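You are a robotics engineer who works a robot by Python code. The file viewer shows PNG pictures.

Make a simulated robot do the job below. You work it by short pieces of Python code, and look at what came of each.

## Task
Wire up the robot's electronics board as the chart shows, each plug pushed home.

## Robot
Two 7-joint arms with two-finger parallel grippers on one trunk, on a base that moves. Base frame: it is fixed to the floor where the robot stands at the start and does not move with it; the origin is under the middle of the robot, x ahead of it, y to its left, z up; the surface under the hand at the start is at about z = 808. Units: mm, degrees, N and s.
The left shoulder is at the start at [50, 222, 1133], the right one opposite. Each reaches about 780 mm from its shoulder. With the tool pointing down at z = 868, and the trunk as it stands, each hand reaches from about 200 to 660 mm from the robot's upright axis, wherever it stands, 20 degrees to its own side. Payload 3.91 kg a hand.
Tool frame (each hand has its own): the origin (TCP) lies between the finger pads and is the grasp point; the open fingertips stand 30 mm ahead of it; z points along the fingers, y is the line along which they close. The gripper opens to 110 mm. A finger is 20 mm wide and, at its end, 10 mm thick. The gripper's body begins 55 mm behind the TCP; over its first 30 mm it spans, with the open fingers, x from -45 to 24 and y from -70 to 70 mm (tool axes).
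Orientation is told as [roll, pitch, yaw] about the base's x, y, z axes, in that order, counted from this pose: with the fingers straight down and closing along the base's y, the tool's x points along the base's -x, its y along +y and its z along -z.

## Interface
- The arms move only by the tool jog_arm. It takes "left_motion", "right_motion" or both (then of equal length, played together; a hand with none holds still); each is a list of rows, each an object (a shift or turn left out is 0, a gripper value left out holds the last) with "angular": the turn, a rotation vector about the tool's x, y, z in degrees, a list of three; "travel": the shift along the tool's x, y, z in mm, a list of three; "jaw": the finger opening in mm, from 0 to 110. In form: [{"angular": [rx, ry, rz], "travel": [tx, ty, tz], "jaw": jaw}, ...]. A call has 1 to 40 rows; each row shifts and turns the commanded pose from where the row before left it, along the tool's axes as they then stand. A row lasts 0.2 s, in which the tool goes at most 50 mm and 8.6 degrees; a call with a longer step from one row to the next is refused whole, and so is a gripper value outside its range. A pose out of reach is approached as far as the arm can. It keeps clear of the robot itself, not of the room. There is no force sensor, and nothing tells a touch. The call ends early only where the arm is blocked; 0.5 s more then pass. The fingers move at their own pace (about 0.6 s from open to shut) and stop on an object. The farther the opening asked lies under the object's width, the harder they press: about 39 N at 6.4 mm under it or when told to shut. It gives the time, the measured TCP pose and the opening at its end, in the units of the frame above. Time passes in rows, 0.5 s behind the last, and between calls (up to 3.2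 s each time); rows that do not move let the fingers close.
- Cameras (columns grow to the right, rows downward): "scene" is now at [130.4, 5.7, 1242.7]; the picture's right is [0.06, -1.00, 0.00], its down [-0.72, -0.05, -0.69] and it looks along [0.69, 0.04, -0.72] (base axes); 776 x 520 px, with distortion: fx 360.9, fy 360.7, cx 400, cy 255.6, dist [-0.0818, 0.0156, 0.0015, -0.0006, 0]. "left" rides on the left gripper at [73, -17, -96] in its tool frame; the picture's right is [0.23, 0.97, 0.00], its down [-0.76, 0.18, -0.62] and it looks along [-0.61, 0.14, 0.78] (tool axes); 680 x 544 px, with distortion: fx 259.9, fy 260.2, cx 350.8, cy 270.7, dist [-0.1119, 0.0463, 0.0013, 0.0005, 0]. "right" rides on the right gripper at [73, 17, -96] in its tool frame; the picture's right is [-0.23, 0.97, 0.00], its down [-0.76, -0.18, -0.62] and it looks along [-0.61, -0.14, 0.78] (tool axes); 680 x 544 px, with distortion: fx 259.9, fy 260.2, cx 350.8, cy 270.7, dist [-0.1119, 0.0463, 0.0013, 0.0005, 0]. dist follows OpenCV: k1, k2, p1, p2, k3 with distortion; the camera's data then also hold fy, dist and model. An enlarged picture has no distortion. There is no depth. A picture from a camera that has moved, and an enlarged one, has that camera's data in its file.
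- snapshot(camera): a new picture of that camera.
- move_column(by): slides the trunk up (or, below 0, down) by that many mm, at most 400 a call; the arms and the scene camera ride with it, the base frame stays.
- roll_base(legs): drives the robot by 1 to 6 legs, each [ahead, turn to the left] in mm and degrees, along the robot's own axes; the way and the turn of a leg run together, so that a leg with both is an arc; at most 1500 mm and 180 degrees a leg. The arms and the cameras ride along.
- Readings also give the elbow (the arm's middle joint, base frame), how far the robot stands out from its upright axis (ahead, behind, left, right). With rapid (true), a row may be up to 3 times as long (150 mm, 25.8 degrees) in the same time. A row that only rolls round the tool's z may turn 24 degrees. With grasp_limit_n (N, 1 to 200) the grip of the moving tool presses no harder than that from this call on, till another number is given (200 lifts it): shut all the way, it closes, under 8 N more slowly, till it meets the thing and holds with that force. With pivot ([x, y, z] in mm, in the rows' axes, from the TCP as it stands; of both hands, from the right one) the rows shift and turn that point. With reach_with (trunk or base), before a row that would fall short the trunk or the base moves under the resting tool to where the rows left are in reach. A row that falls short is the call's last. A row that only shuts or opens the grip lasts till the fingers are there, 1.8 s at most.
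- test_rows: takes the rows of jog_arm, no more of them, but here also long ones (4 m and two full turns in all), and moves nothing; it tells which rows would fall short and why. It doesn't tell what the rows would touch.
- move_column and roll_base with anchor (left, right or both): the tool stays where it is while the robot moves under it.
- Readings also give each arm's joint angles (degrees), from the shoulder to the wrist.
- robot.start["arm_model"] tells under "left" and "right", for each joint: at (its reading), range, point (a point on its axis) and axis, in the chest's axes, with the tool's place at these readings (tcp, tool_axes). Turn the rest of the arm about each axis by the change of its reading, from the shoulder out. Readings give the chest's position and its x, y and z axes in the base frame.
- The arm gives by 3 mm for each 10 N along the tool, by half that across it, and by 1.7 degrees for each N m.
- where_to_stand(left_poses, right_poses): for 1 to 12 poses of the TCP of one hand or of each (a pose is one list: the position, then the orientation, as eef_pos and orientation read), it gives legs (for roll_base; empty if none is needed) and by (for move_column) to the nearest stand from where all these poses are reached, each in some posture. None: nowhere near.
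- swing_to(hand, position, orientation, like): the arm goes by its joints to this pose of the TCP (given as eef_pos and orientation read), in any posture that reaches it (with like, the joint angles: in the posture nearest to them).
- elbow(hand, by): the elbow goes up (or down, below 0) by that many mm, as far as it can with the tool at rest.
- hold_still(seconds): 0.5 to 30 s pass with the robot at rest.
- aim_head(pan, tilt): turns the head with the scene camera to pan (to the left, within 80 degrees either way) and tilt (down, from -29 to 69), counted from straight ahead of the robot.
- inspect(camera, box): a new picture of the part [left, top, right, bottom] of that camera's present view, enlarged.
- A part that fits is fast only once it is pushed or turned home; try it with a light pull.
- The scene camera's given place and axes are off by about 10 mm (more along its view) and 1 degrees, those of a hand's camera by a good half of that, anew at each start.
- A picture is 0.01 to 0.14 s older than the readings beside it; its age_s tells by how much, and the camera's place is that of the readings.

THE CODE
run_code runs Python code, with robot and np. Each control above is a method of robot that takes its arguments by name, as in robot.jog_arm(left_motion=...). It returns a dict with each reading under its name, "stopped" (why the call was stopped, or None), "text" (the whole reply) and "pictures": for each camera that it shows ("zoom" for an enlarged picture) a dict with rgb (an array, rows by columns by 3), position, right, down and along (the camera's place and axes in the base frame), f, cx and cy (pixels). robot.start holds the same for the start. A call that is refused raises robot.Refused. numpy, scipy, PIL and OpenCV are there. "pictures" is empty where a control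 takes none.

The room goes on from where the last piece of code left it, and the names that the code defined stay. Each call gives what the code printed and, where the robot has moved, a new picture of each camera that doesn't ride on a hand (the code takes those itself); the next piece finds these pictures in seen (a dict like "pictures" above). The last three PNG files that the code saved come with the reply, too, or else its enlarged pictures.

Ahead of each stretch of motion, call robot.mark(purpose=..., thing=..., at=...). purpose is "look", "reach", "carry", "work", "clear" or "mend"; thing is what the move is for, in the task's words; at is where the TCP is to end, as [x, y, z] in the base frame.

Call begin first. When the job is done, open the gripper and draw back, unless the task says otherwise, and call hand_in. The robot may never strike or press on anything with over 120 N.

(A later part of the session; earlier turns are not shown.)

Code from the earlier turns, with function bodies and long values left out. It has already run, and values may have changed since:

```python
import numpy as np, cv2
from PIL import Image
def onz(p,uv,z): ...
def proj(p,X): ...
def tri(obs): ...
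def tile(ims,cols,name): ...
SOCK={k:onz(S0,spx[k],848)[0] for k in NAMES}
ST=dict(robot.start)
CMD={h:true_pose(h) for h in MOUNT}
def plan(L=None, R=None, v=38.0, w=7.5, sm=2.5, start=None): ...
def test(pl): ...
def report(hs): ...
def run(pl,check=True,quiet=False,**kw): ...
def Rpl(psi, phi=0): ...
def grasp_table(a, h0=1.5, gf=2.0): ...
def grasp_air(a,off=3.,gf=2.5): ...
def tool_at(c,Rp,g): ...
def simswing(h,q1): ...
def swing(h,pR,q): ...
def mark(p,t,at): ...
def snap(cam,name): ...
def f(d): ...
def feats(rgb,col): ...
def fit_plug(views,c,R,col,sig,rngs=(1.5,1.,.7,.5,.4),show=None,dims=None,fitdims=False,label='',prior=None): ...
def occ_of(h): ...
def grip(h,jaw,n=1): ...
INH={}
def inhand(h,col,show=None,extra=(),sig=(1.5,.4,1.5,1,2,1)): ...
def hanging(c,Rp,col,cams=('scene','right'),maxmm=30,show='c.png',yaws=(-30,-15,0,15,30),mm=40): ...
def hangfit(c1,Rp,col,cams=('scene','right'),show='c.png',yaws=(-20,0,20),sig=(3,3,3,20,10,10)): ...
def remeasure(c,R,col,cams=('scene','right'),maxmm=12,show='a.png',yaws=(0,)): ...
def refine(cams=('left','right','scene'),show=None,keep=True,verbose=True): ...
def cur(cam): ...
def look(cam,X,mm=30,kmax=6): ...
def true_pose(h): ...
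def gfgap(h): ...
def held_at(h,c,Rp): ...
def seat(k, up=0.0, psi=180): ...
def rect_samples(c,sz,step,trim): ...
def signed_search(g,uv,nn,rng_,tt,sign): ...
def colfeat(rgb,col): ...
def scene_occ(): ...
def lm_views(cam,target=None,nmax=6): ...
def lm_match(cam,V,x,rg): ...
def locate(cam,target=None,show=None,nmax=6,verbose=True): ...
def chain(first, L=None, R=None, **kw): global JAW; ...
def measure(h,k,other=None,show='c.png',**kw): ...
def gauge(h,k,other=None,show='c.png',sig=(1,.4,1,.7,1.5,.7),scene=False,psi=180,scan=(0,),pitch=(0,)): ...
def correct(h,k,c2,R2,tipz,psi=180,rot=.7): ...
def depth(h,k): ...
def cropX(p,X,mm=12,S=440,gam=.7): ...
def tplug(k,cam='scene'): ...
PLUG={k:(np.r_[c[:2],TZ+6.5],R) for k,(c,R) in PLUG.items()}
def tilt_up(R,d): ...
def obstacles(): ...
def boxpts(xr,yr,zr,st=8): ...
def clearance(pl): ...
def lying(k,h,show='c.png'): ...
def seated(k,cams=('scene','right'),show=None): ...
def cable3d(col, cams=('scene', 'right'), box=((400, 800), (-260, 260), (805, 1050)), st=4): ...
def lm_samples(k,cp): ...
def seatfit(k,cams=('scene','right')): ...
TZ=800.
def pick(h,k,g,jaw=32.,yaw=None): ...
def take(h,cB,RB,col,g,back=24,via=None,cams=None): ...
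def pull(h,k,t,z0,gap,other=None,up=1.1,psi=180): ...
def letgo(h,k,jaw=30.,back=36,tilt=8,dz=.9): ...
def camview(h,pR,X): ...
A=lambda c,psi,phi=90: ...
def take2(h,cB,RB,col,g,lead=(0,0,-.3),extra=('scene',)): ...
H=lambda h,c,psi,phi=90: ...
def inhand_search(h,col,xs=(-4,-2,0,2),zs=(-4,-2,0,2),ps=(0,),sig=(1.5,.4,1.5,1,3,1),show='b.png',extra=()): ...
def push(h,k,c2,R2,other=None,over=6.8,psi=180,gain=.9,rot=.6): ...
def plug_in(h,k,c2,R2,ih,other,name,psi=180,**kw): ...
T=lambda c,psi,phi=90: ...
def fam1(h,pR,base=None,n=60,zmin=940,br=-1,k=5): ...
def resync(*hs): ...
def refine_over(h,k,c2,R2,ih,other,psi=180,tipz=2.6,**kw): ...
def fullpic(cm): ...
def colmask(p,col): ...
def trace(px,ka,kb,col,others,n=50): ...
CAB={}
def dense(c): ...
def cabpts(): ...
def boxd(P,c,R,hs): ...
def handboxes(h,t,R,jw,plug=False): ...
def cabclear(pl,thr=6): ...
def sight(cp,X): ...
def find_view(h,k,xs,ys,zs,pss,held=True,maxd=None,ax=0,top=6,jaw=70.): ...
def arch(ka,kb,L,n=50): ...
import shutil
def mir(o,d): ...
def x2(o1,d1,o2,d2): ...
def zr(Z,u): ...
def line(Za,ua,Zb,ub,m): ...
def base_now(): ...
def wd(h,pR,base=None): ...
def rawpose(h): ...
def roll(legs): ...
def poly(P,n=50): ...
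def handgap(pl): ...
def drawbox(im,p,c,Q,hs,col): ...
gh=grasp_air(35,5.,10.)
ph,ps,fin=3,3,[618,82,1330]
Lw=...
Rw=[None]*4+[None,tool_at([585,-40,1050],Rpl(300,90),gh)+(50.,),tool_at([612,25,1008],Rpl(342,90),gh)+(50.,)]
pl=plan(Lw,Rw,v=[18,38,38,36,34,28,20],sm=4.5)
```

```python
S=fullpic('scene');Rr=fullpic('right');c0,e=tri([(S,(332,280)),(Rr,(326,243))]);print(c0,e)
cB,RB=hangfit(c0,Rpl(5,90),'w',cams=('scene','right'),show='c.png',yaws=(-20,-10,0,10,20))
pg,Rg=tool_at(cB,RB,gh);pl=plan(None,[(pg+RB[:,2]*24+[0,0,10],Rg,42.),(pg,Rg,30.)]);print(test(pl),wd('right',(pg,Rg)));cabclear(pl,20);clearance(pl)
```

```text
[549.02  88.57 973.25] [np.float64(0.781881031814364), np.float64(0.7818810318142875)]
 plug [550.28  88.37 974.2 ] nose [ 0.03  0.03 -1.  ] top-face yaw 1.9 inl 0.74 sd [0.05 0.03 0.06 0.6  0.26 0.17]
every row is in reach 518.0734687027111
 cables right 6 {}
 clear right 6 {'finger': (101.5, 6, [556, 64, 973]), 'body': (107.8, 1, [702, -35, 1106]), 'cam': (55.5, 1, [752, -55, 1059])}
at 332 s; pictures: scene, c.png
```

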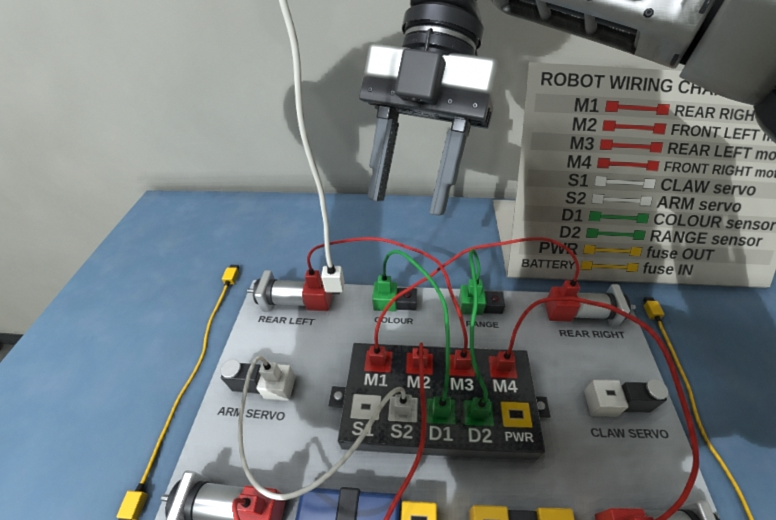

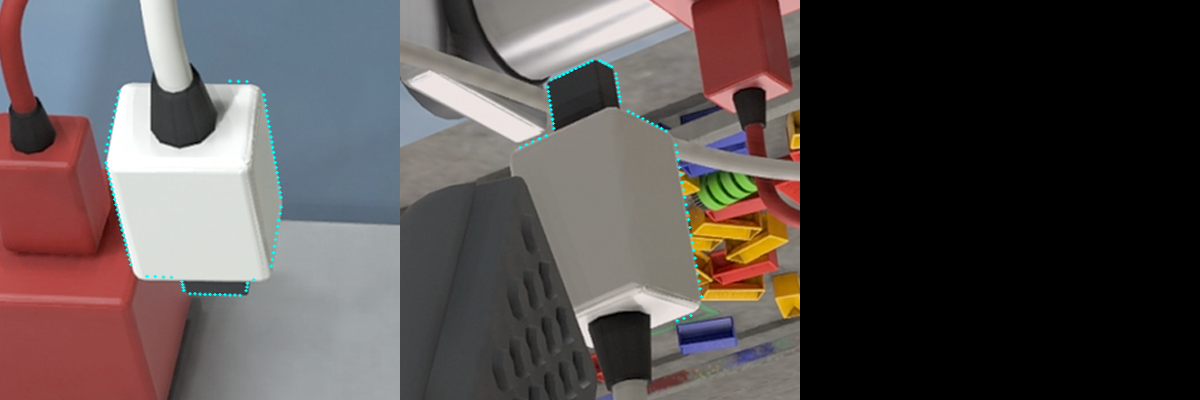

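```python
mark('reach','other plug of the white lead',tool_at(cB,RB,gh)[0]);cB0=cB.copy()
pg,Rg=tool_at(cB,RB,gh);pl=plan(None,[(pg+RB[:,2]*28+[0,0,11],Rg,42.)],v=32,sm=2.5);run(pl)
for cm in('scene','right'):locate(cm,verbose=False)
cB,RB=hangfit(cB,RB,'w',cams=('scene','right'),show='a.png',yaws=(-5,0,5));print(cB-cB0)
```

```text
rows 6 t 334.0 chest z 1133.9
 right: cmd [ 591.38   89.02 1014.82] err [-0.72  1.87  0.02] rot [-0.23  0.05 -0.02] eef-err [0.92 1.28 0.38] gap 42.2 q [  95  -10  -89   52  124 -108 -115] elb [ 541 -152 1158]
 plug [552.15  89.21 973.74] nose [ 0.   -0.04 -1.  ] top-face yaw -2.0 inl 0.36 sd [0.05 0.05 0.11 0.86 0.35 0.27]
[ 1.87  0.84 -0.47]
at 334 s; pictures: scene, a.png
```

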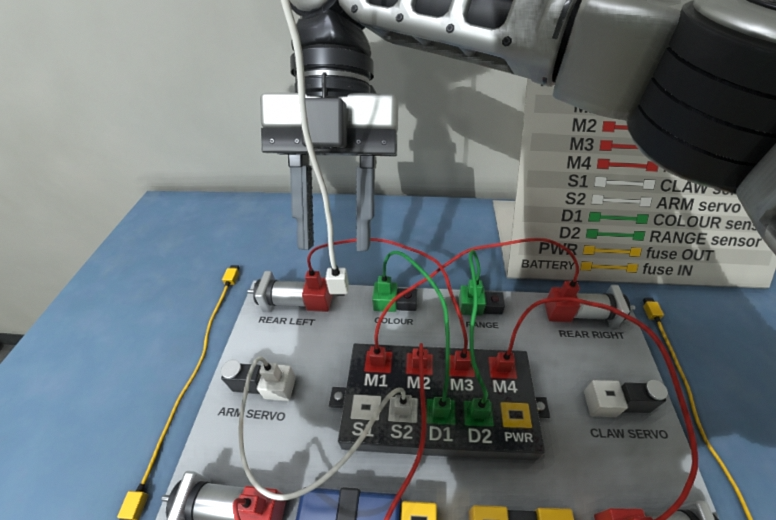

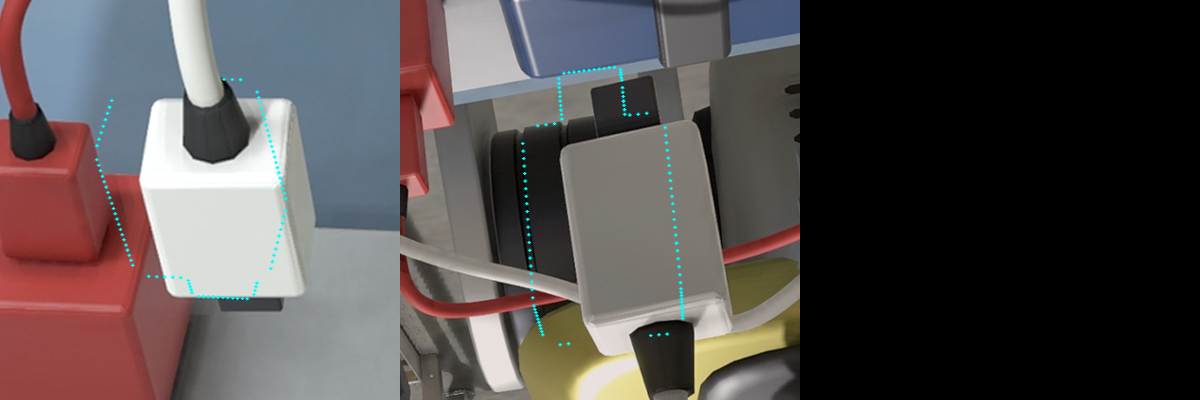

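```python
for cm in('scene','right'):locate(cm,verbose=False)
best=None;oc=occ_of('left')+occ_of('right');c1=cB0+[-1,-4,-1];vs=[(look(cm,c1,24),oc) for cm in('scene','right')]
def hangsearch(c1,RB,col,vs,ds=(-3,0,3),show='a.png'):
    out=[]
    for dx in ds:
        for dy in ds:
            o=fit_plug(vs,c1+[dx,dy,0],RB,col,(3,3,3,20,10,10),rngs=(2.5,1.8,1.2,.8,.5,.4));out.append((o[2]['inl']*o[2]['n'],o))
    s,(c2,R2,i)=max(out,key=lambda o:o[0]);tile(i['ims'],3,show)
    print(' plug',c2,'nose',R2[:,0],'top-face yaw %.1f'%np.degrees(np.arctan2(R2[1,2],R2[0,2])),'inl',i['inl']);return c2,R2
cB,RB=hangsearch(c1,Rpl(2,90),'w',vs)
```

```text
plug [549.15  84.24 974.46] nose [ 0.03  0.01 -1.  ] top-face yaw 3.9 inl 0.88
at 334 s; pictures: a.png
```

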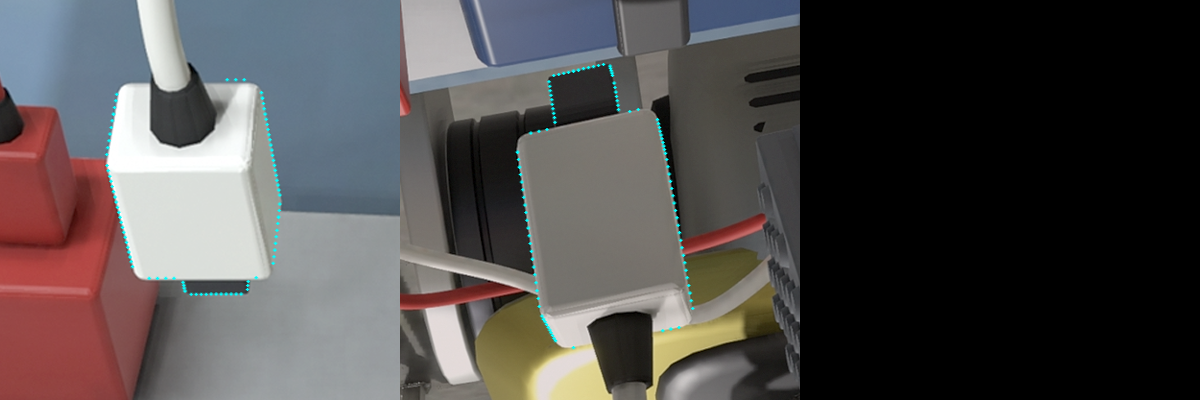

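```python
take2('right',cB,RB,'w',gh,lead=(0,0,-.1))
```

```text
rows 7 t 335.9 chest z 1133.9
 right: cmd [ 562.54   84.14 1003.18] err [-0.21  1.59  0.65] rot [-0.34 -0.14 -0.12] eef-err [-0.04  0.26 -0.08] gap 15.7 q [  93   -6  -89   63  124 -105 -110] elb [ 545 -172 1152]
  expected [ 5.03 -0.72 31.99]
  in hand [ 5.31 -0.23 31.68] 0.69 gf (np.float64(10.74), np.float64(4.82))
at 336 s; pictures: scene, b.png
```

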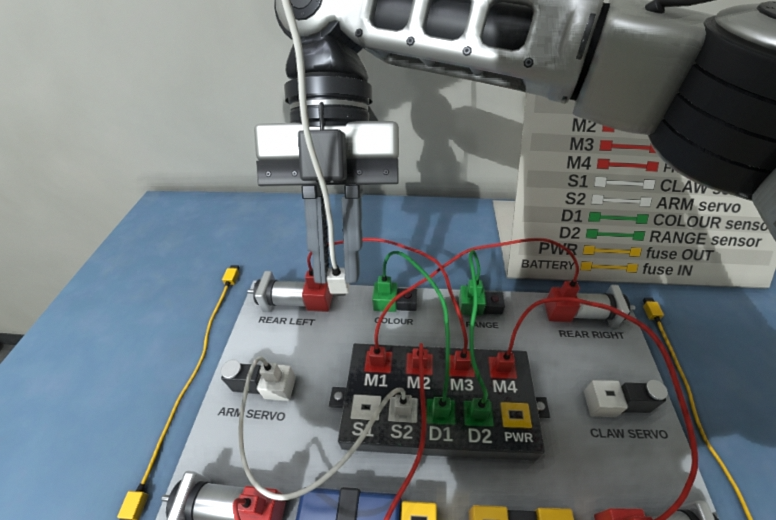

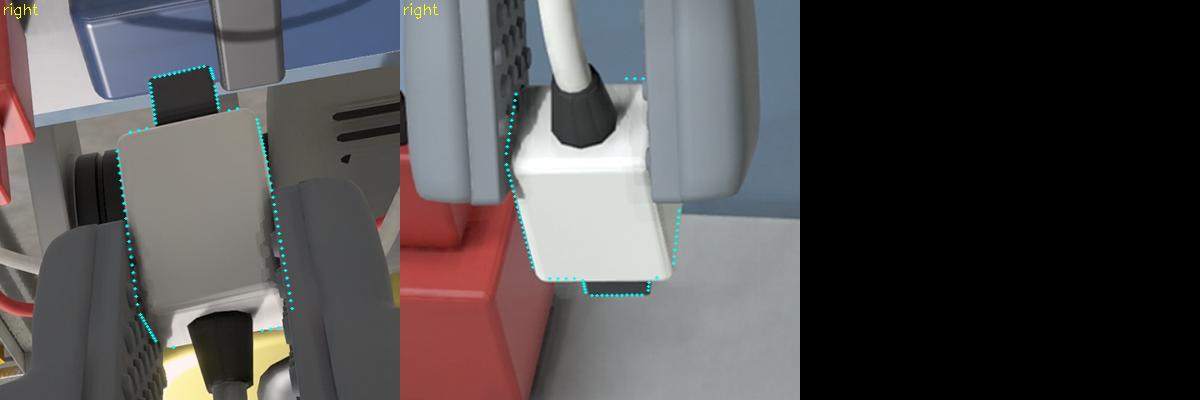

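```python
Rw=[H('right',[560,15,1000],360),H('right',[570,-85,1015],360),H('right',[568,-180,1000],360),H('right',[550,-214,935],360),H('right',[521,-209,893],360),held_at('right',*seat('CLAW',12.6,0))]
Lw=[H('left',[615,110,1225],20,20),H('left',[618,105,1120],60,45),H('left',[628,55,1050],88,58),H('left',[634,15,1015],100,60),H('left',[635,5,1005],100,60),None]
pl=plan(Lw,Rw,v=[36,36,36,30,20,10],sm=2.5);clearance(pl);cabclear(pl,15);handgap(pl);print(test(pl))
pl2={'right':[held_at('right',*seat('CLAW',0,0))+(17,)]};cabclear(pl2,15);clearance(pl2)
print([round(np.linalg.norm((a[0]+a[1]@INH['left'][0])-(b[0]+b[1]@INH['right'][0]))) for a,b in zip(pl['left'],pl['right'])])
```

```text
clear left 25 {'finger': (141.8, 25, [651, 20, 1008]), 'body': (126.8, 22, [699, -9, 1090]), 'cam': (226.0, 22, [622, 105, 1102])}
 clear right 25 {'finger': (18.7, 25, [518, -227, 863]), 'body': (77.9, 25, [591, -184, 943]), 'cam': (27.3, 25, [655, -203, 903])}
 cables left 25 {}
 cables right 25 {}
 hands 44 at row 4
every row is in reach
 cables right 1 {('cam', 'M1'): (13.7, 1, [650, -185, 898])}
 clear right 1 {'finger': (6.1, 1, [518, -227, 851]), 'body': (68.2, 1, [591, -184, 930]), 'cam': (18.5, 1, [655, -203, 890])}
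[354, 332, 299, 268, 248, 236, 229, 224, 221, 220, 222, 226, 232, 238, 244, 249, 253, 256, 260, 264, 269, 274, 279, 282, 283]
at 336 s; pictures: scene
```

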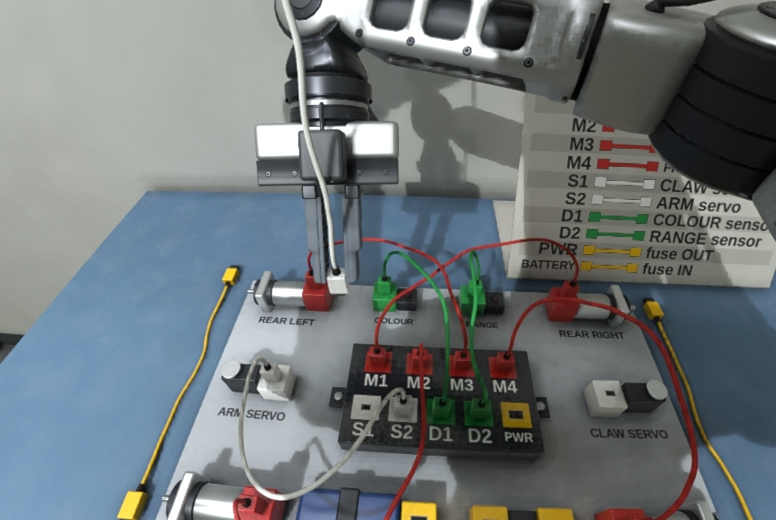

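```python
Lw[0]=H('left',[603,128,1232],20,20);Lw[1]=H('left',[612,115,1122],60,45)
pl=plan(Lw,Rw,v=[36,36,36,30,20,10],sm=2.5);handgap(pl)
mark('carry','white plug to the claw servo',Rw[-1][0]);run(pl)
locate('scene','CLAW',verbose=False)
c2,R2,ih=measure('right','CLAW',None,scene=True,scan=(-1.5,0,1.5),sig=(1.2,.7,1.2,1.,2,1.),psi=0);snap('right','a.png');snap('left','b.png');
```

```text
hands 53 at row 3
rows 25 t 341.3 chest z 1133.9
 left: cmd [ 634.81   10.16 1038.85] err [-0.3  -0.62 -0.82] rot [ 0.14  0.35 -0.23] eef-err [-1.31  0.24  0.55] gap 16.0 q [ 120   16 -111   90  123  -74  -13] elb [ 511  285 1270]
 right: cmd [ 527.16 -208.48  892.16] err [0.11 0.02 0.37] rot [ 0.02 -0.12  0.36] eef-err [ 0.84 -0.72  0.54] gap 15.7 q [  92   47 -109  104  115  -93 -127] elb [ 467 -427 1133]
 CLAW: tip-socket [ 0.39 -0.61  3.91] tilt [ 0.33 -0.68  0.48] gap under body 12.81 | moved in hand [ 0.17 -0.03 -0.39] sd [0.05 0.06 0.07 0.43 0.34 0.24] inl 0.97 n 99
  in hand [ 5.08 -0.2  32.05] err [ 0.5  -0.63  0.4 ]
at 341 s; pictures: scene, c.png, a.png, b.png
```

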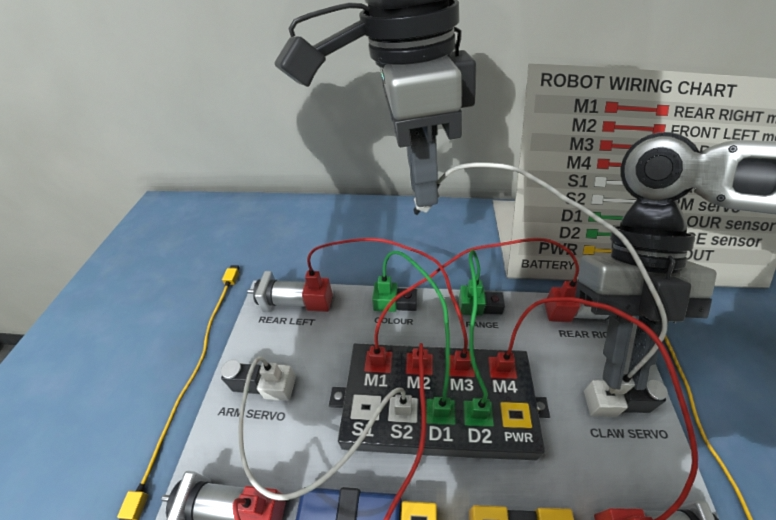

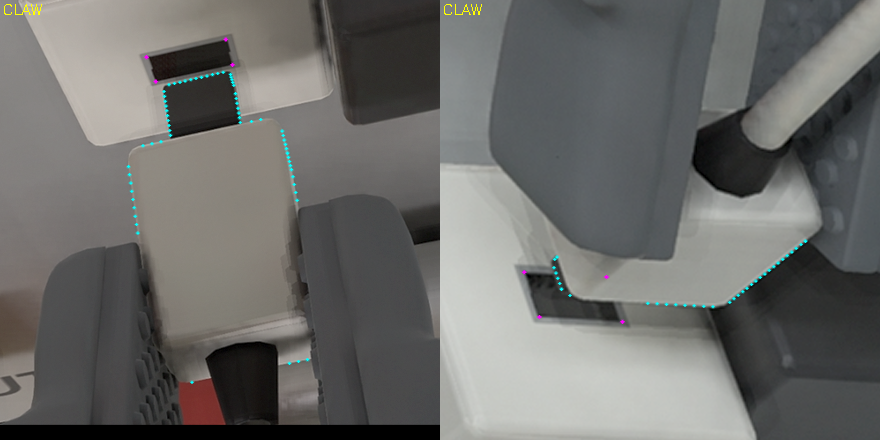

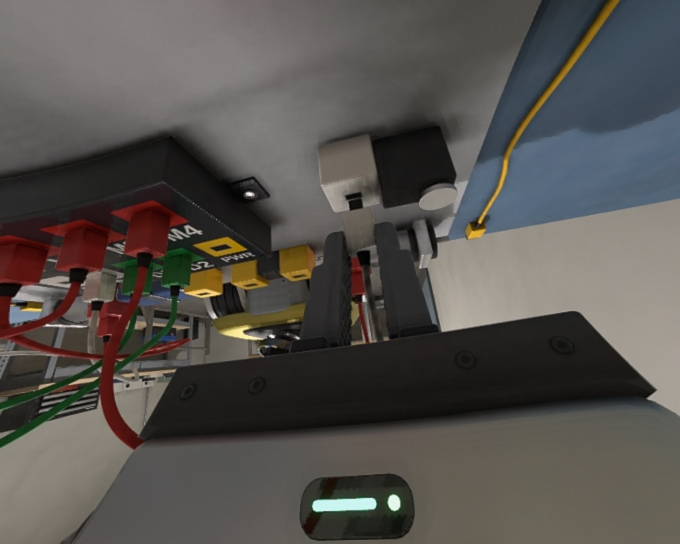

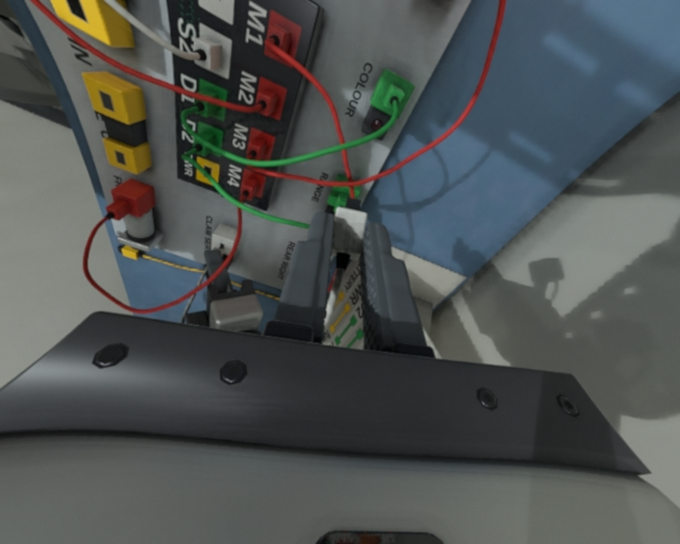

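```python
pr_=plug_in('right','CLAW',c2,R2,ih,None,'white plug into the claw servo',psi=0)
locate('scene','CLAW',verbose=False);o=measure('right','CLAW','left',scene=True,psi=0)
```

```text
gf (np.float64(10.85), np.float64(5.2))
  entered [-0.17  0.03 -3.96]
  pressed: tip [-0.22  0.3  -9.26] gap -0.36 err [ 1.31 -0.15  7.47]
  pulled: tip [-0.28  0.33 -9.25] gap -0.35 (was -0.36)
 CLAW: tip-socket [-0.61  0.34 -9.43] tilt [ 0.15 -0.27 -0.29] gap under body -0.53 | moved in hand [ 0.1   0.   -0.26] sd [0.23 0.1  0.59 0.51 1.46 0.47] inl 1.0 n 27
  in hand [ 4.93 -0.2  32.28] err [ 0.08 -0.35 -1.1 ]
  moved by pull 0.01
 CLAW: tip-socket [ 0.24  0.31 -9.18] tilt [ 0.3  -0.86 -0.6 ] gap under body -0.28 | moved in hand [-0.15 -0.08  0.38] sd [0.06 0.07 0.08 0.42 0.61 0.41] inl 0.95 n 59
  in hand [ 5.31 -0.12 31.71] err [ 0.09 -0.35 -1.1 ]
at 345 s; pictures: scene, c.png
```

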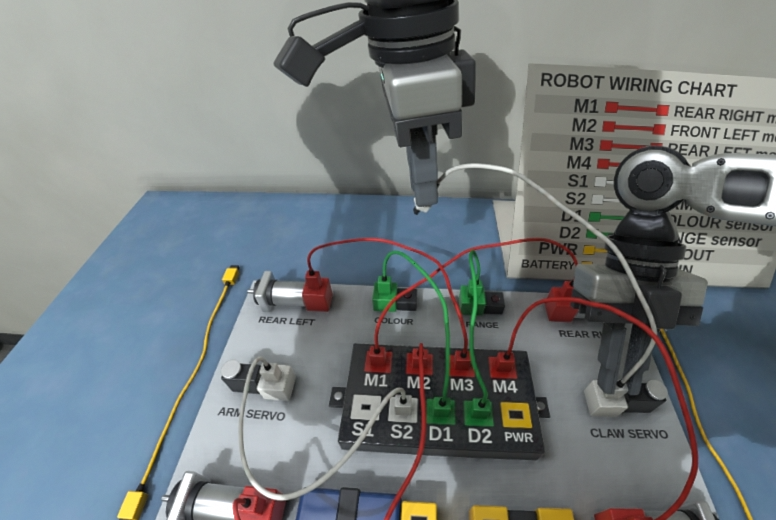

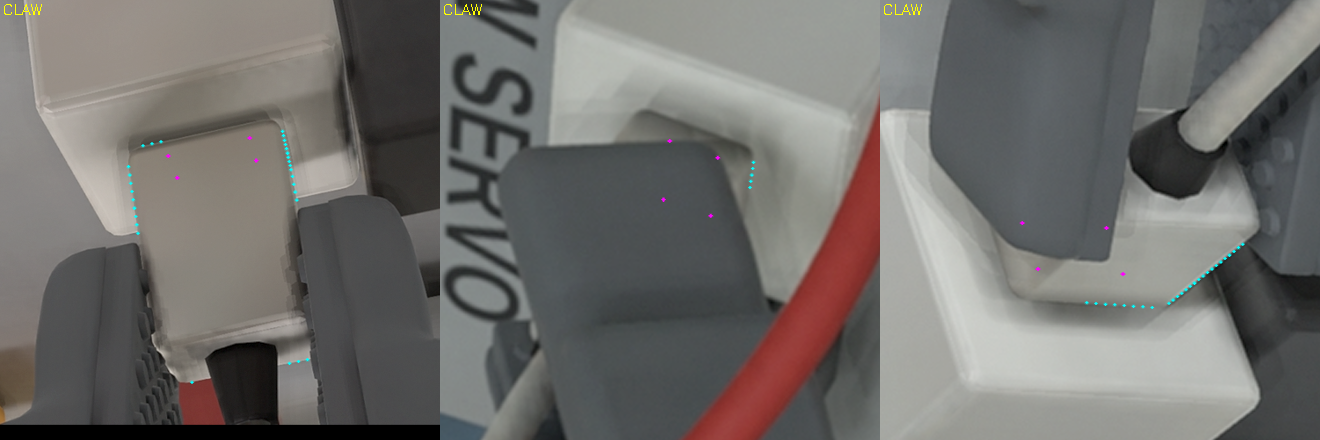

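```python
locate('scene',verbose=False);locate('left',verbose=False);print(INH['left'][0])
ih=inhand_search('left','w',xs=(-1.5,0,1.5),zs=(-1.5,0,1.5),sig=(1.5,.5,1.5,1,3,2),show='a.png',extra=('scene',));ihL=ih
```

```text
[-1.74  0.42 34.2 ]
   86 0.9 [-1.07  0.12 32.57] pitch [-0.7  -0.69  0.34]
   86 0.9 [-1.08  0.13 32.6 ] pitch [-0.7  -0.78  0.35]
   86 0.9 [-1.07  0.12 32.58] pitch [-0.69 -0.71  0.34]
   83 0.86 [-1.1   0.12 32.64] pitch [-0.63 -0.86  0.29]
at 345 s; pictures: a.png
```

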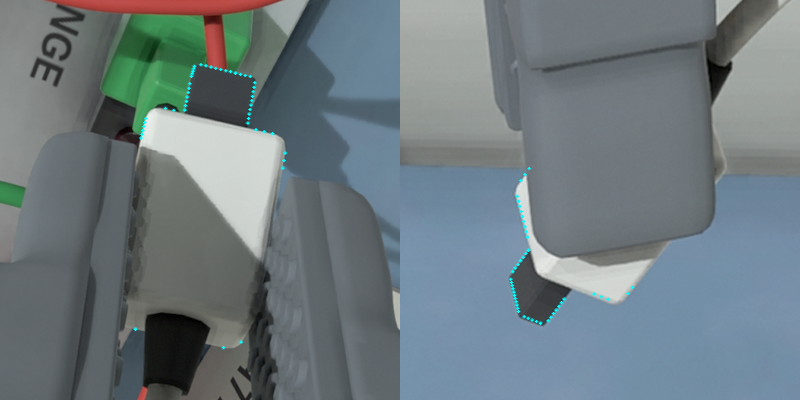

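```python
INH['left']=ihL;print(gfgap('left'))
g=grasp_table(35,1.2,3.2)
op,bk=letgo('right','CLAW',jaw=25.,dz=1.2,back=32,tilt=5)
Rw=[(bk[0]+[0,-3,10],)+bk[1:],tool_at([555,-270,950],Rpl(358,68),gh)+(34.,),tool_at([580,-325,985],Rpl(358,25),g)+(34.,)]
pl=chain({'right':op},None,Rw,v=[22,34,36],sm=2.5);clearance(pl);cabclear(pl,15);print(test(pl))
mark('clear','white plug in the claw servo',Rw[-1][0]);run(pl)
locate('scene',verbose=False);locate('left',verbose=False);snap('left','a.png');snap('right','b.png');
```

```text
(np.float64(7.52), np.float64(10.44))
 clear right 15 {'finger': (3.5, 1, [509, -220, 862]), 'body': (61.0, 1, [555, -208, 921]), 'cam': (17.8, 1, [655, -203, 889])}
 cables right 15 {('cam', 'M1'): (13.3, 2, [650, -185, 898])}
every row is in reach
rows 15 t 348.4 chest z 1131.8
 right: cmd [ 569.01 -324.62 1012.31] err [-0.69  0.55 -0.42] rot [-0.24 -0.01 -0.04] eef-err [-0.41 -1.28 -1.61] gap 33.8 q [ 111   90 -100  138   76  -79 -129] elb [ 269 -522 1134]
at 348 s; pictures: scene, a.png, b.png
```

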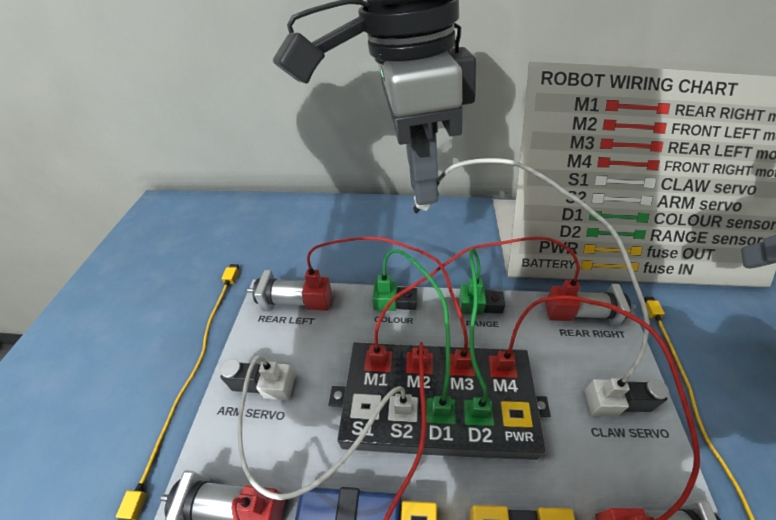

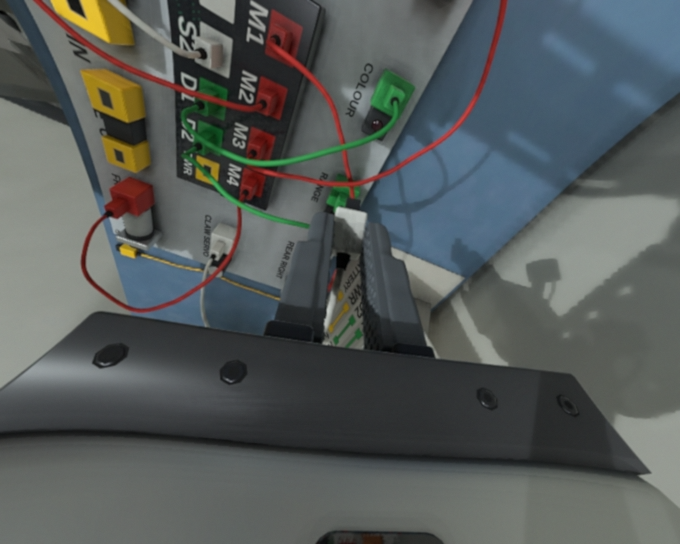

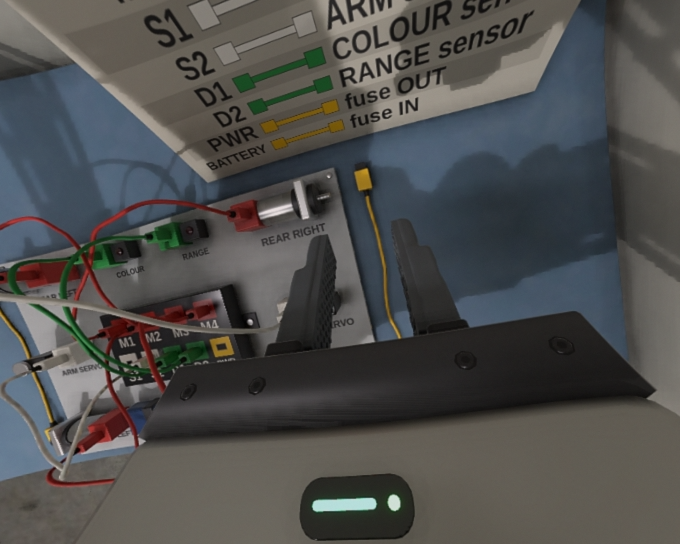

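```python
locate('right',verbose=False);Rr=fullpic('right');print('table right edge',onz(Rr,[(606,60),(612,160),(620,260)],TZ),ST['stands out'])
c,Rp=lying('yR1','right');PLUG['yR1']=(c,Rp)
mark('carry','white plug to S1',CMD['left'][0]-[176,0,0]);roll([[-176,0]])
for cm in('scene','right','left'):locate(cm)
report(CMD);snap('left','a.png');snap('right','b.png');
```

```text
table right edge [[ 714.77 -619.95  800.  ]
 [ 607.98 -621.02  800.  ]
 [ 486.85 -619.86  800.  ]] [493.0, 293.0, 351.0, 582.0]
  yR1 [ 652.03 -329.78  807.  ] shift [-2.83  1.29  0.  ] yaw 0.2 inl 0.74
t 350.2 None [30.0, 0.2, -0.1] [27.3, -0.4, 1131.5]
 turn 0.09 shift [array([-175.12,    0.24,    0.04]), array([-174.55,    0.75,   -0.03])]
 left: cmd [ 459.7    10.71 1038.85] err [-0.51  0.47  1.07] rot [0.05 0.19 0.23] eef-err [-2.    1.09  1.25] gap 16.0 q [ 120   16 -111   91  123  -74  -13] elb [ 334  286 1273]
 right: cmd [ 394.45 -324.17 1012.31] err [-0.68  0.85 -0.45] rot [-0.11  0.09 -0.03] eef-err [ 0.05 -0.13  0.39] gap 33.8 q [ 111   90 -100  138   75  -79 -129] elb [  96 -518 1133]
  scene ['BAT', 'FIN', 'FL', 'FOUT', 'FR', 'S2', 'D1', 'S1', 'D2', 'PWR', 'M2', 'M1'] [-0.13 -0.47  0.28  0.04 -0.    0.02] inl 0.80 sd [0.28 0.37 0.26]
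  right ['FR', 'FOUT', 'PWR', 'RR', 'FIN', 'M4'] [ 0.22 -0.83  0.28 -0.11 -0.17  0.07] inl 0.84 sd [0.46 0.42 0.38]
  left ['S1', 'S2', 'BAT', 'M1', 'D1', 'M2'] [ 0.27 -0.42 -0.89  0.01 -0.03  0.07] inl 0.90 sd [0.47 0.58 0.19]
 left: cmd [ 459.7    10.71 1038.85] err [-0.12  0.1   0.18] rot [0.06 0.16 0.29] eef-err [-2.    1.09  1.25] gap 16.0 q [ 120   16 -111   91  123  -74  -13] elb [ 334  286 1273]
 right: cmd [ 394.45 -324.17 1012.31] err [-0.12 -0.22 -0.26] rot [-0.21 -0.07  0.03] eef-err [ 0.05 -0.13  0.39] gap 33.8 q [ 111   90 -100  138   75  -79 -129] elb [  96 -518 1133]
at 350 s; pictures: scene, c.png, a.png, b.png
```

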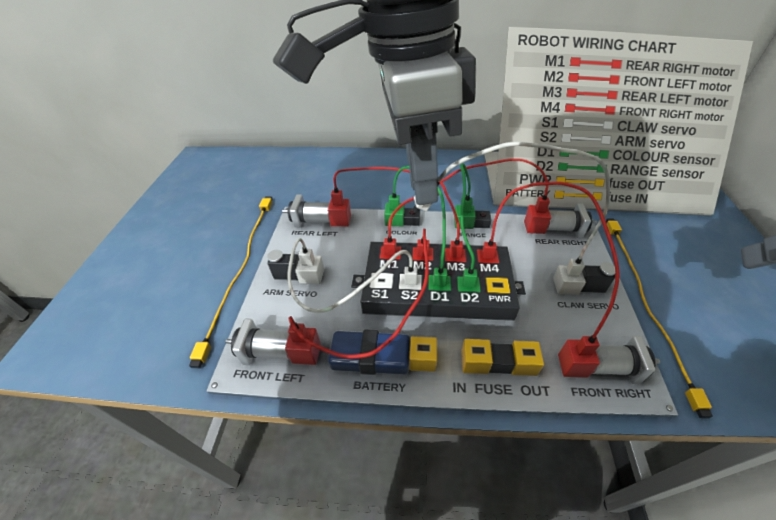

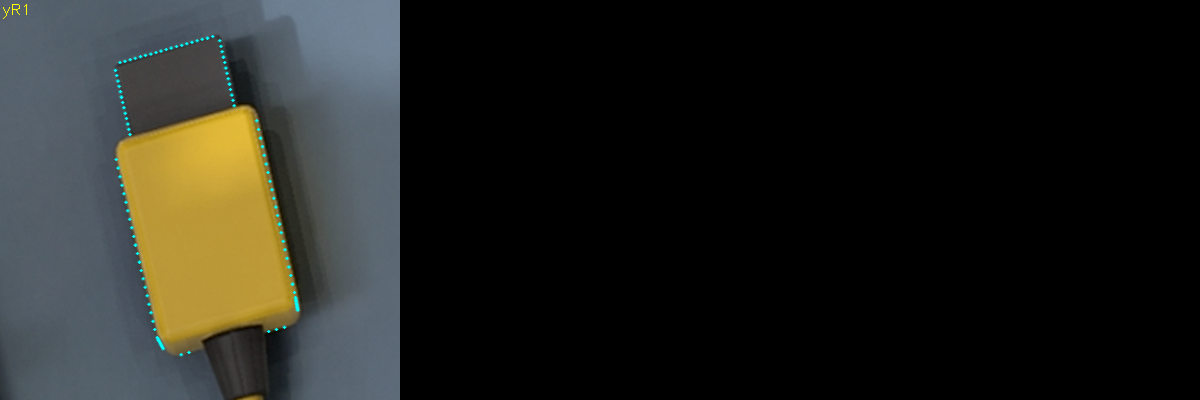

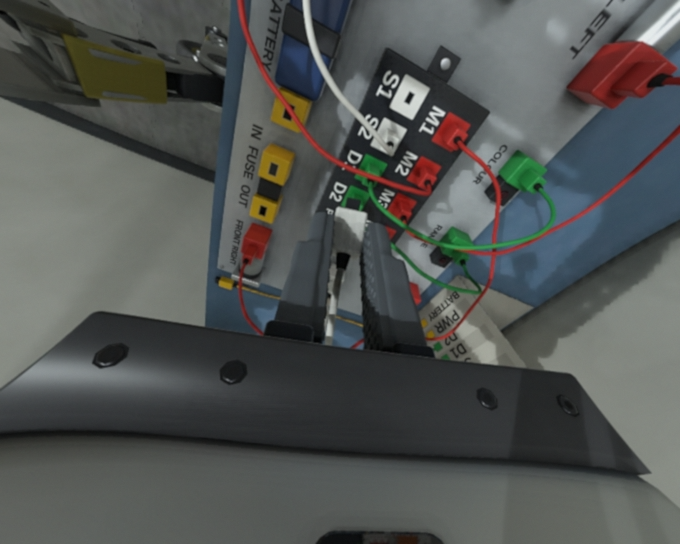

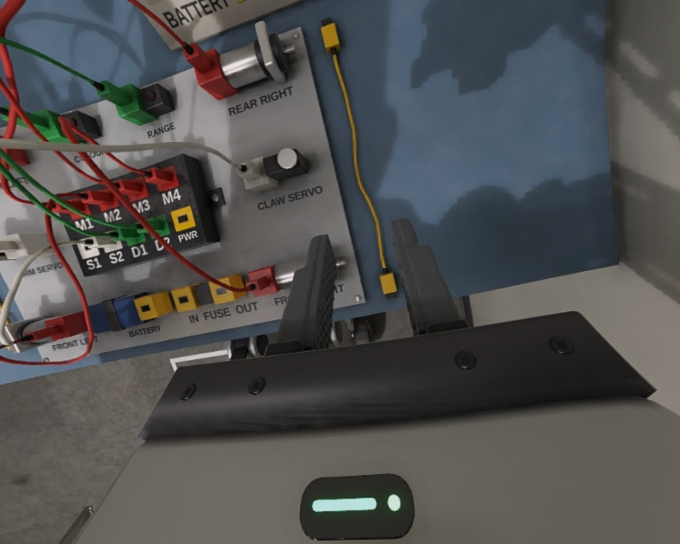

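```python
CAB['S2']=trace([(402,263),(388,271),(372,282),(352,298),(330,308),(308,307),(294,295),(289,272),(293,247),(300,240)],'S2','ARM','w',['left','right'],zmax=935)
CAB['M4']=trace([(494,222),(503,202),(522,188),(550,183),(580,186),(602,202),(614,235),(617,270),(610,310)],'M4','FR','r',['right'],zmax=1010)
SOCK['tmp']=CMD['left'][0]+CMD['left'][1]@INH['left'][0]+[0,-12,-15]
W_=trace([(452,168),(480,153),(520,144),(555,145),(590,151),(606,165),(607,195),(598,225)],'tmp','CLAW','w',['right'],zmax=1080);SOCK.pop('tmp')
Rr=fullpic('right');im=Rr['rgb'].copy();S=fullpic('scene');im2=S['rgb'].copy();Lp=fullpic('left');im3=Lp['rgb'].copy()
for c_ in(CAB['S2'],CAB['M4'],W_,CAB['M2']):
    for p,i_ in((Rr,im),(Lp,im3)):
        for u in proj(p,c_[(c_-p['position'])@p['along']>20]):cv2.circle(i_,(int(u[0]),int(u[1])),1,(0,255,255),-1)
Image.fromarray(cv2.resize(np.hstack([im[:400,:400],im3[:400,150:550]]),None,fx=1.8,fy=1.8,interpolation=cv2.INTER_CUBIC)).save('a.png')
```

```text
S2 ARM length 327
[[484, 23, 876], [454, 38, 907], [425, 51, 922], [407, 63, 927], [397, 76, 921], [391, 91, 913], [391, 110, 903], [399, 132, 892], [415, 153, 887], [437, 166, 887], [464, 175, 887], [492, 179, 887], [514, 173, 879]]
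M4 FR length 354
[[542, -90, 875], [547, -90, 909], [552, -102, 939], [548, -123, 960], [532, -144, 977], [512, -163, 989], [487, -177, 993], [462, -184, 987], [440, -187, 974], [422, -190, 959], [406, -191, 940], [394, -190, 917], [387, -188, 888]]
tmp CLAW length 362
[[459, -7, 1026], [462, -20, 1041], [465, -38, 1051], [465, -56, 1059], [462, -75, 1065], [463, -95, 1065], [462, -115, 1065], [456, -133, 1064], [449, -149, 1055], [446, -159, 1033], [466, -177, 990], [478, -187, 950], [505, -204, 890]]
at 350 s; pictures: a.png
```

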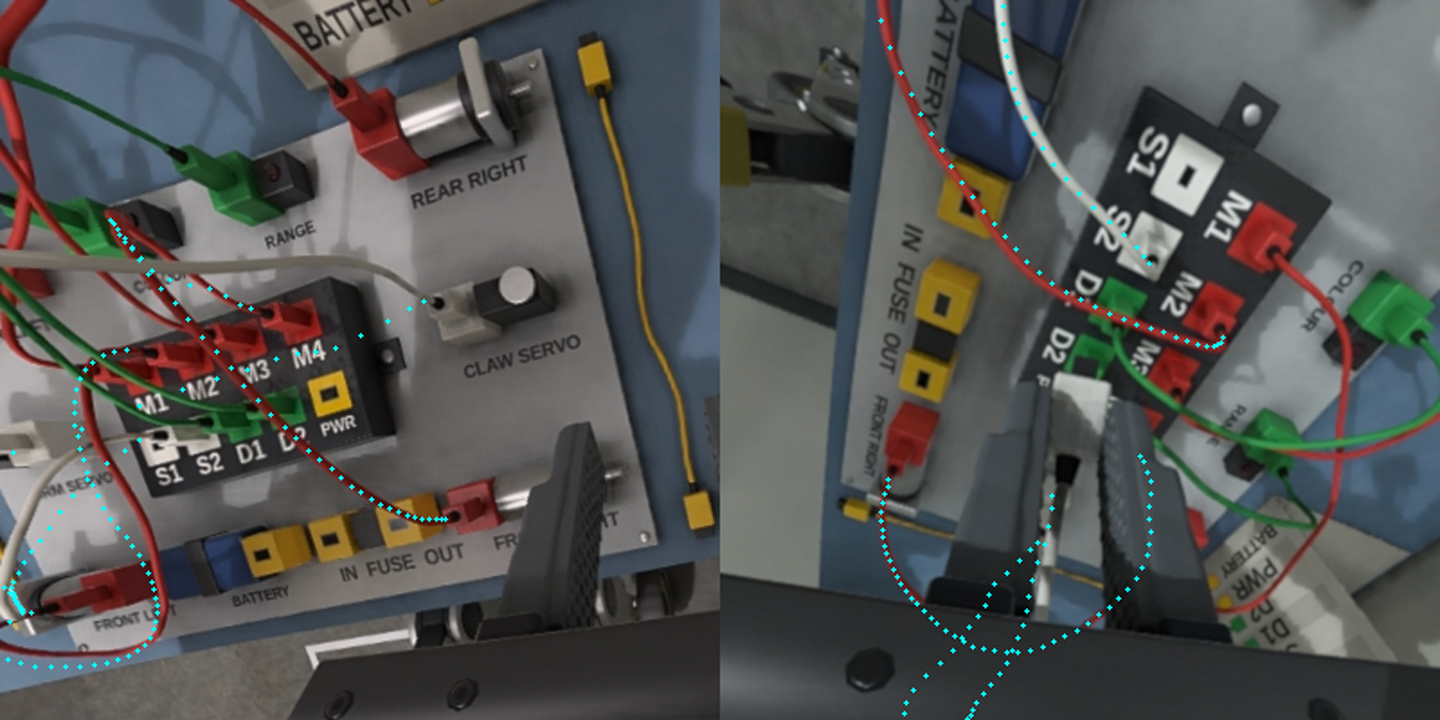

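```python
CAB['S2'][:,2]=np.minimum(CAB['S2'][:,2],908)
pg,Rg=tool_at(*PLUG['yR1'],g)
Lw=[H('left',[495,35,985],130,70),H('left',[505,66,932],174,86),H('left',SOCK['S1']+[6,3,52],180),held_at('left',*seat('S1',12.6))]
Rw=[(pg+[-110,-5,110],Rpl(359,12)@g[1],34.),(pg+[-20,0,55],Rpl(360,4)@g[1],34.),(pg+[0,0,22],Rg,34.),None]
pl=plan(Lw,Rw,v=[30,28,20,10],sm=2.5);clearance(pl);cabclear(pl,8);print(test(pl))
pl2={'left':[held_at('left',*seat('S1',0))+(17,)],'right':[(pg,Rg,34.)]};cabclear(pl2,8);clearance(pl2)
```

```text
clear left 19 {'finger': (13.0, 19, [480, 43, 863]), 'body': (56.3, 19, [424, 121, 917]), 'cam': (55.1, 19, [351, 68, 894])}
 clear right 19 {'finger': (6.8, 15, [624, -298, 844]), 'body': (27.6, 17, [539, -273, 869]), 'cam': (125.0, 17, [579, -316, 965])}
 cables left 19 {('finger', 'S2'): (-2.4, 19, [441, 43, 908]), ('cam', 'M2'): (4.5, 19, [344, 67, 889])}
 cables right 19 {}
every row is in reach
 cables left 1 {('finger', 'S2'): (-5.0, 1, [434, 47, 908]), ('rail', 'M2'): (-2.5, 1, [423, 11, 909]), ('rail', 'S2'): (-2.7, 1, [424, 52, 908]), ('cam', 'M2'): (-6.7, 1, [347, 62, 889])}
 cables right 1 {}
 clear left 1 {'finger': (8.2, 1, [476, 80, 847]), 'body': (49.0, 1, [424, 121, 905]), 'cam': (42.9, 1, [351, 68, 882])}
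 clear right 1 {'finger': (2.8, 1, [649, -303, 803]), 'body': (9.3, 1, [532, -273, 852]), 'cam': (106.1, 1, [579, -316, 943])}
at 350 s; pictures: scene
```

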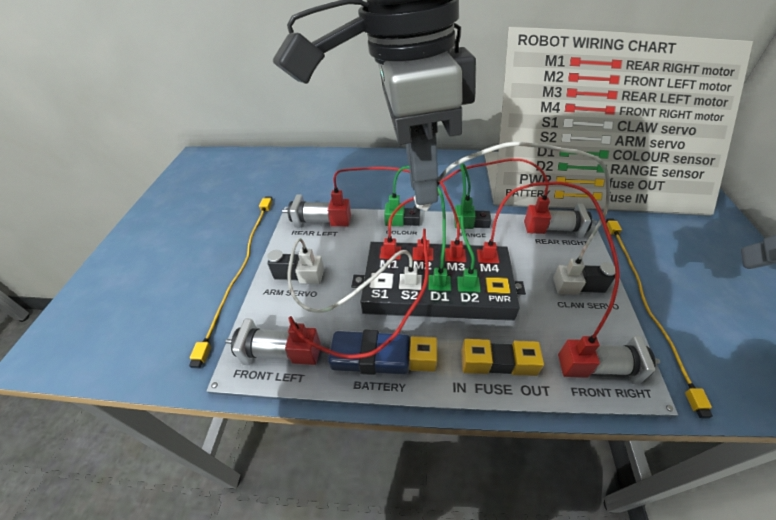

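```python
Rw=[(pg+[-110,-5,110],Rpl(359,12)@g[1],32.),(pg+[-20,-2,55],Rpl(360,4)@g[1],30.),(pg+[0,0,22],Rg,29.),None]
pl=plan(Lw,Rw,v=[30,28,20,10],sm=2.5)
mark('carry','white plug to S1',Lw[-1][0]);run(pl)
c2,R2,ih=measure('left','S1',None,sig=(1,.4,.25,.5,.6,.7));snap('left','a.png');snap('right','b.png');
```

```text
rows 19 t 354.5 chest z 1130.2
 left: cmd [466.2   62.62 888.63] err [-1.31  0.07  0.76] rot [0.02 0.3  0.16] eef-err [-2.6   1.88  0.37] gap 16.0 q [ 108   19 -128  120   49  -63  117] elb [ 353  307 1209]
 right: cmd [ 630.52 -329.85  849.1 ] err [ 0.03 -0.52 -2.06] rot [-0.2   0.23  0.02] eef-err [-0.02 -0.95 -0.8 ] gap 29.8 q [  77   57 -105   88   19  -31  -99] elb [ 253 -460 1086]
 S1: tip-socket [-1.04  1.07  3.3 ] tilt [-0.15  0.47  0.19] gap under body 12.20 | moved in hand [0.2  0.04 0.09] sd [0.16 0.11 0.23 0.46 0.5  0.38] inl 0.56 n 37
  in hand [-0.87  0.1  32.68] err [-0.71  1.07 -0.14]
at 355 s; pictures: scene, c.png, a.png, b.png
```

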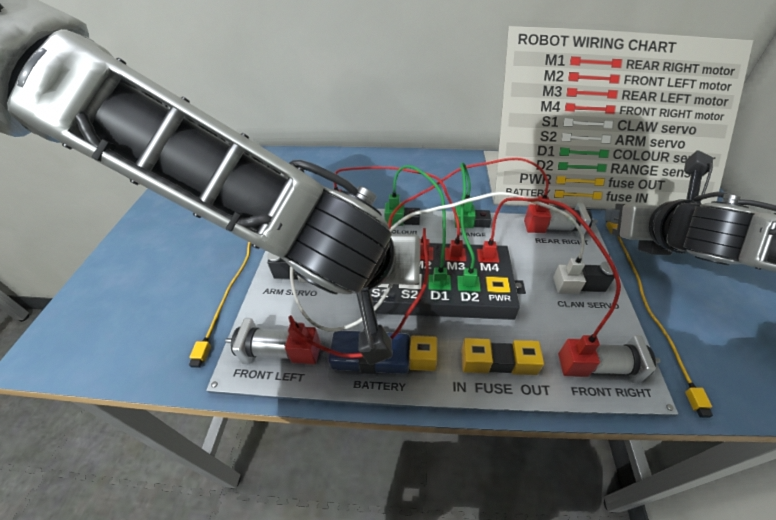

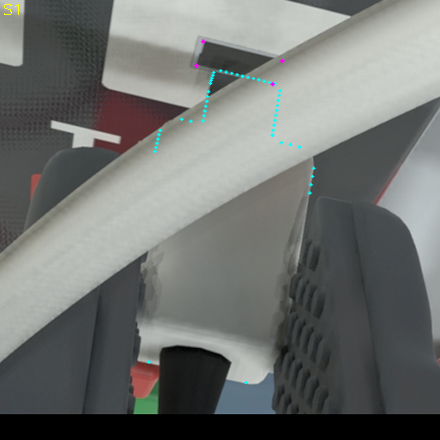

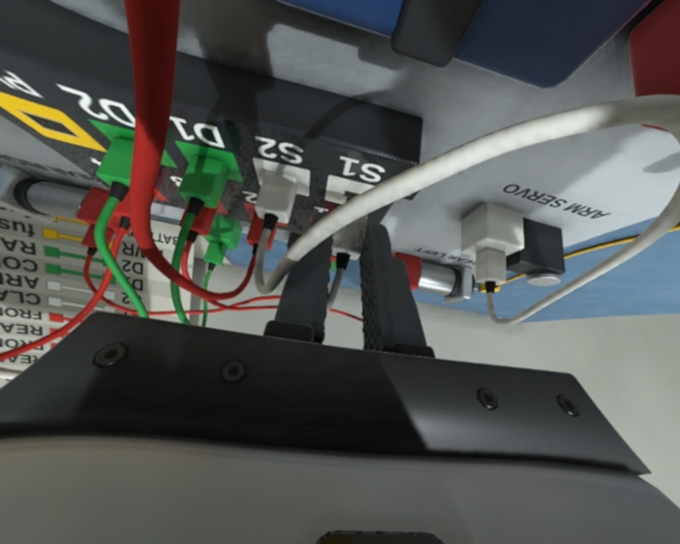

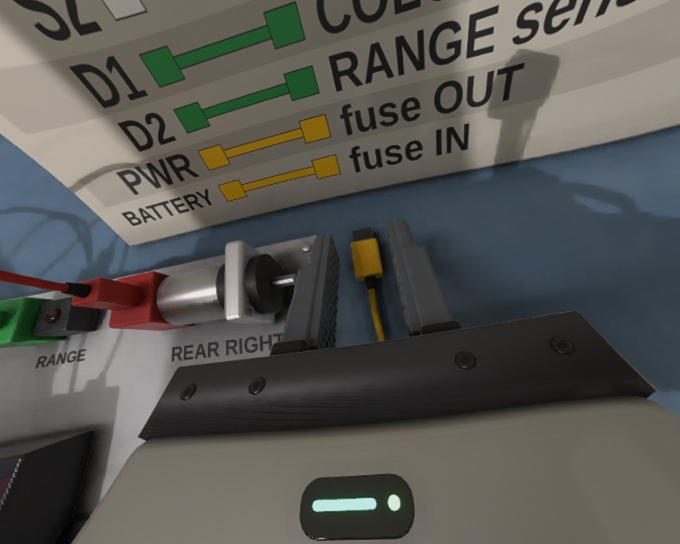

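```python
ih=(.5*(ih[0]+ihL[0]),ihL[1])
c2,R2,ih=refine_over('left','S1',c2,R2,ih,None,tipz=2.2,sig=(.4,.3,.2,.4,.4,.4))
tip=c2+R2[:,0]*20.9-SOCK['S1'];shutil.copy('c.png','a.png')
if np.linalg.norm(tip[:2])<.9:pr_=plug_in('left','S1',c2,R2,ih,None,'white plug into S1')
snap('left','b.png');
```

```text
S1: tip-socket [0.05 0.03 3.03] tilt [ 0.02 -0.29  0.29] gap under body 11.93 | moved in hand [-0.04  0.02 -0.01] sd [0.11 0.09 0.18 0.38 0.37 0.29] inl 0.46 n 32
  in hand [-1.    0.09 32.6 ] err [-0.88  1.    0.53]
  gf (np.float64(7.58), np.float64(10.4))
  entered [ 0.03  0.03 -3.57]
  pressed: tip [ 0.03  0.03 -9.1 ] gap -0.20 err [-2.85  1.12  7.54]
  pulled: tip [-0.09  0.07 -9.02] gap -0.12 (was -0.20)
 S1: tip-socket [-0.16 -0.03 -9.  ] tilt [-0.21  0.12 -0.26] gap under body -0.10 | moved in hand [0.   0.02 0.01] sd [0.22 0.1  0.43 0.62 1.43 0.48] inl 1.0 n 17
  in hand [-0.98  0.07 32.6 ] err [-0.89  1.23 -0.78]
  moved by pull 0.09
at 359 s; pictures: scene, a.png, c.png, b.png
```

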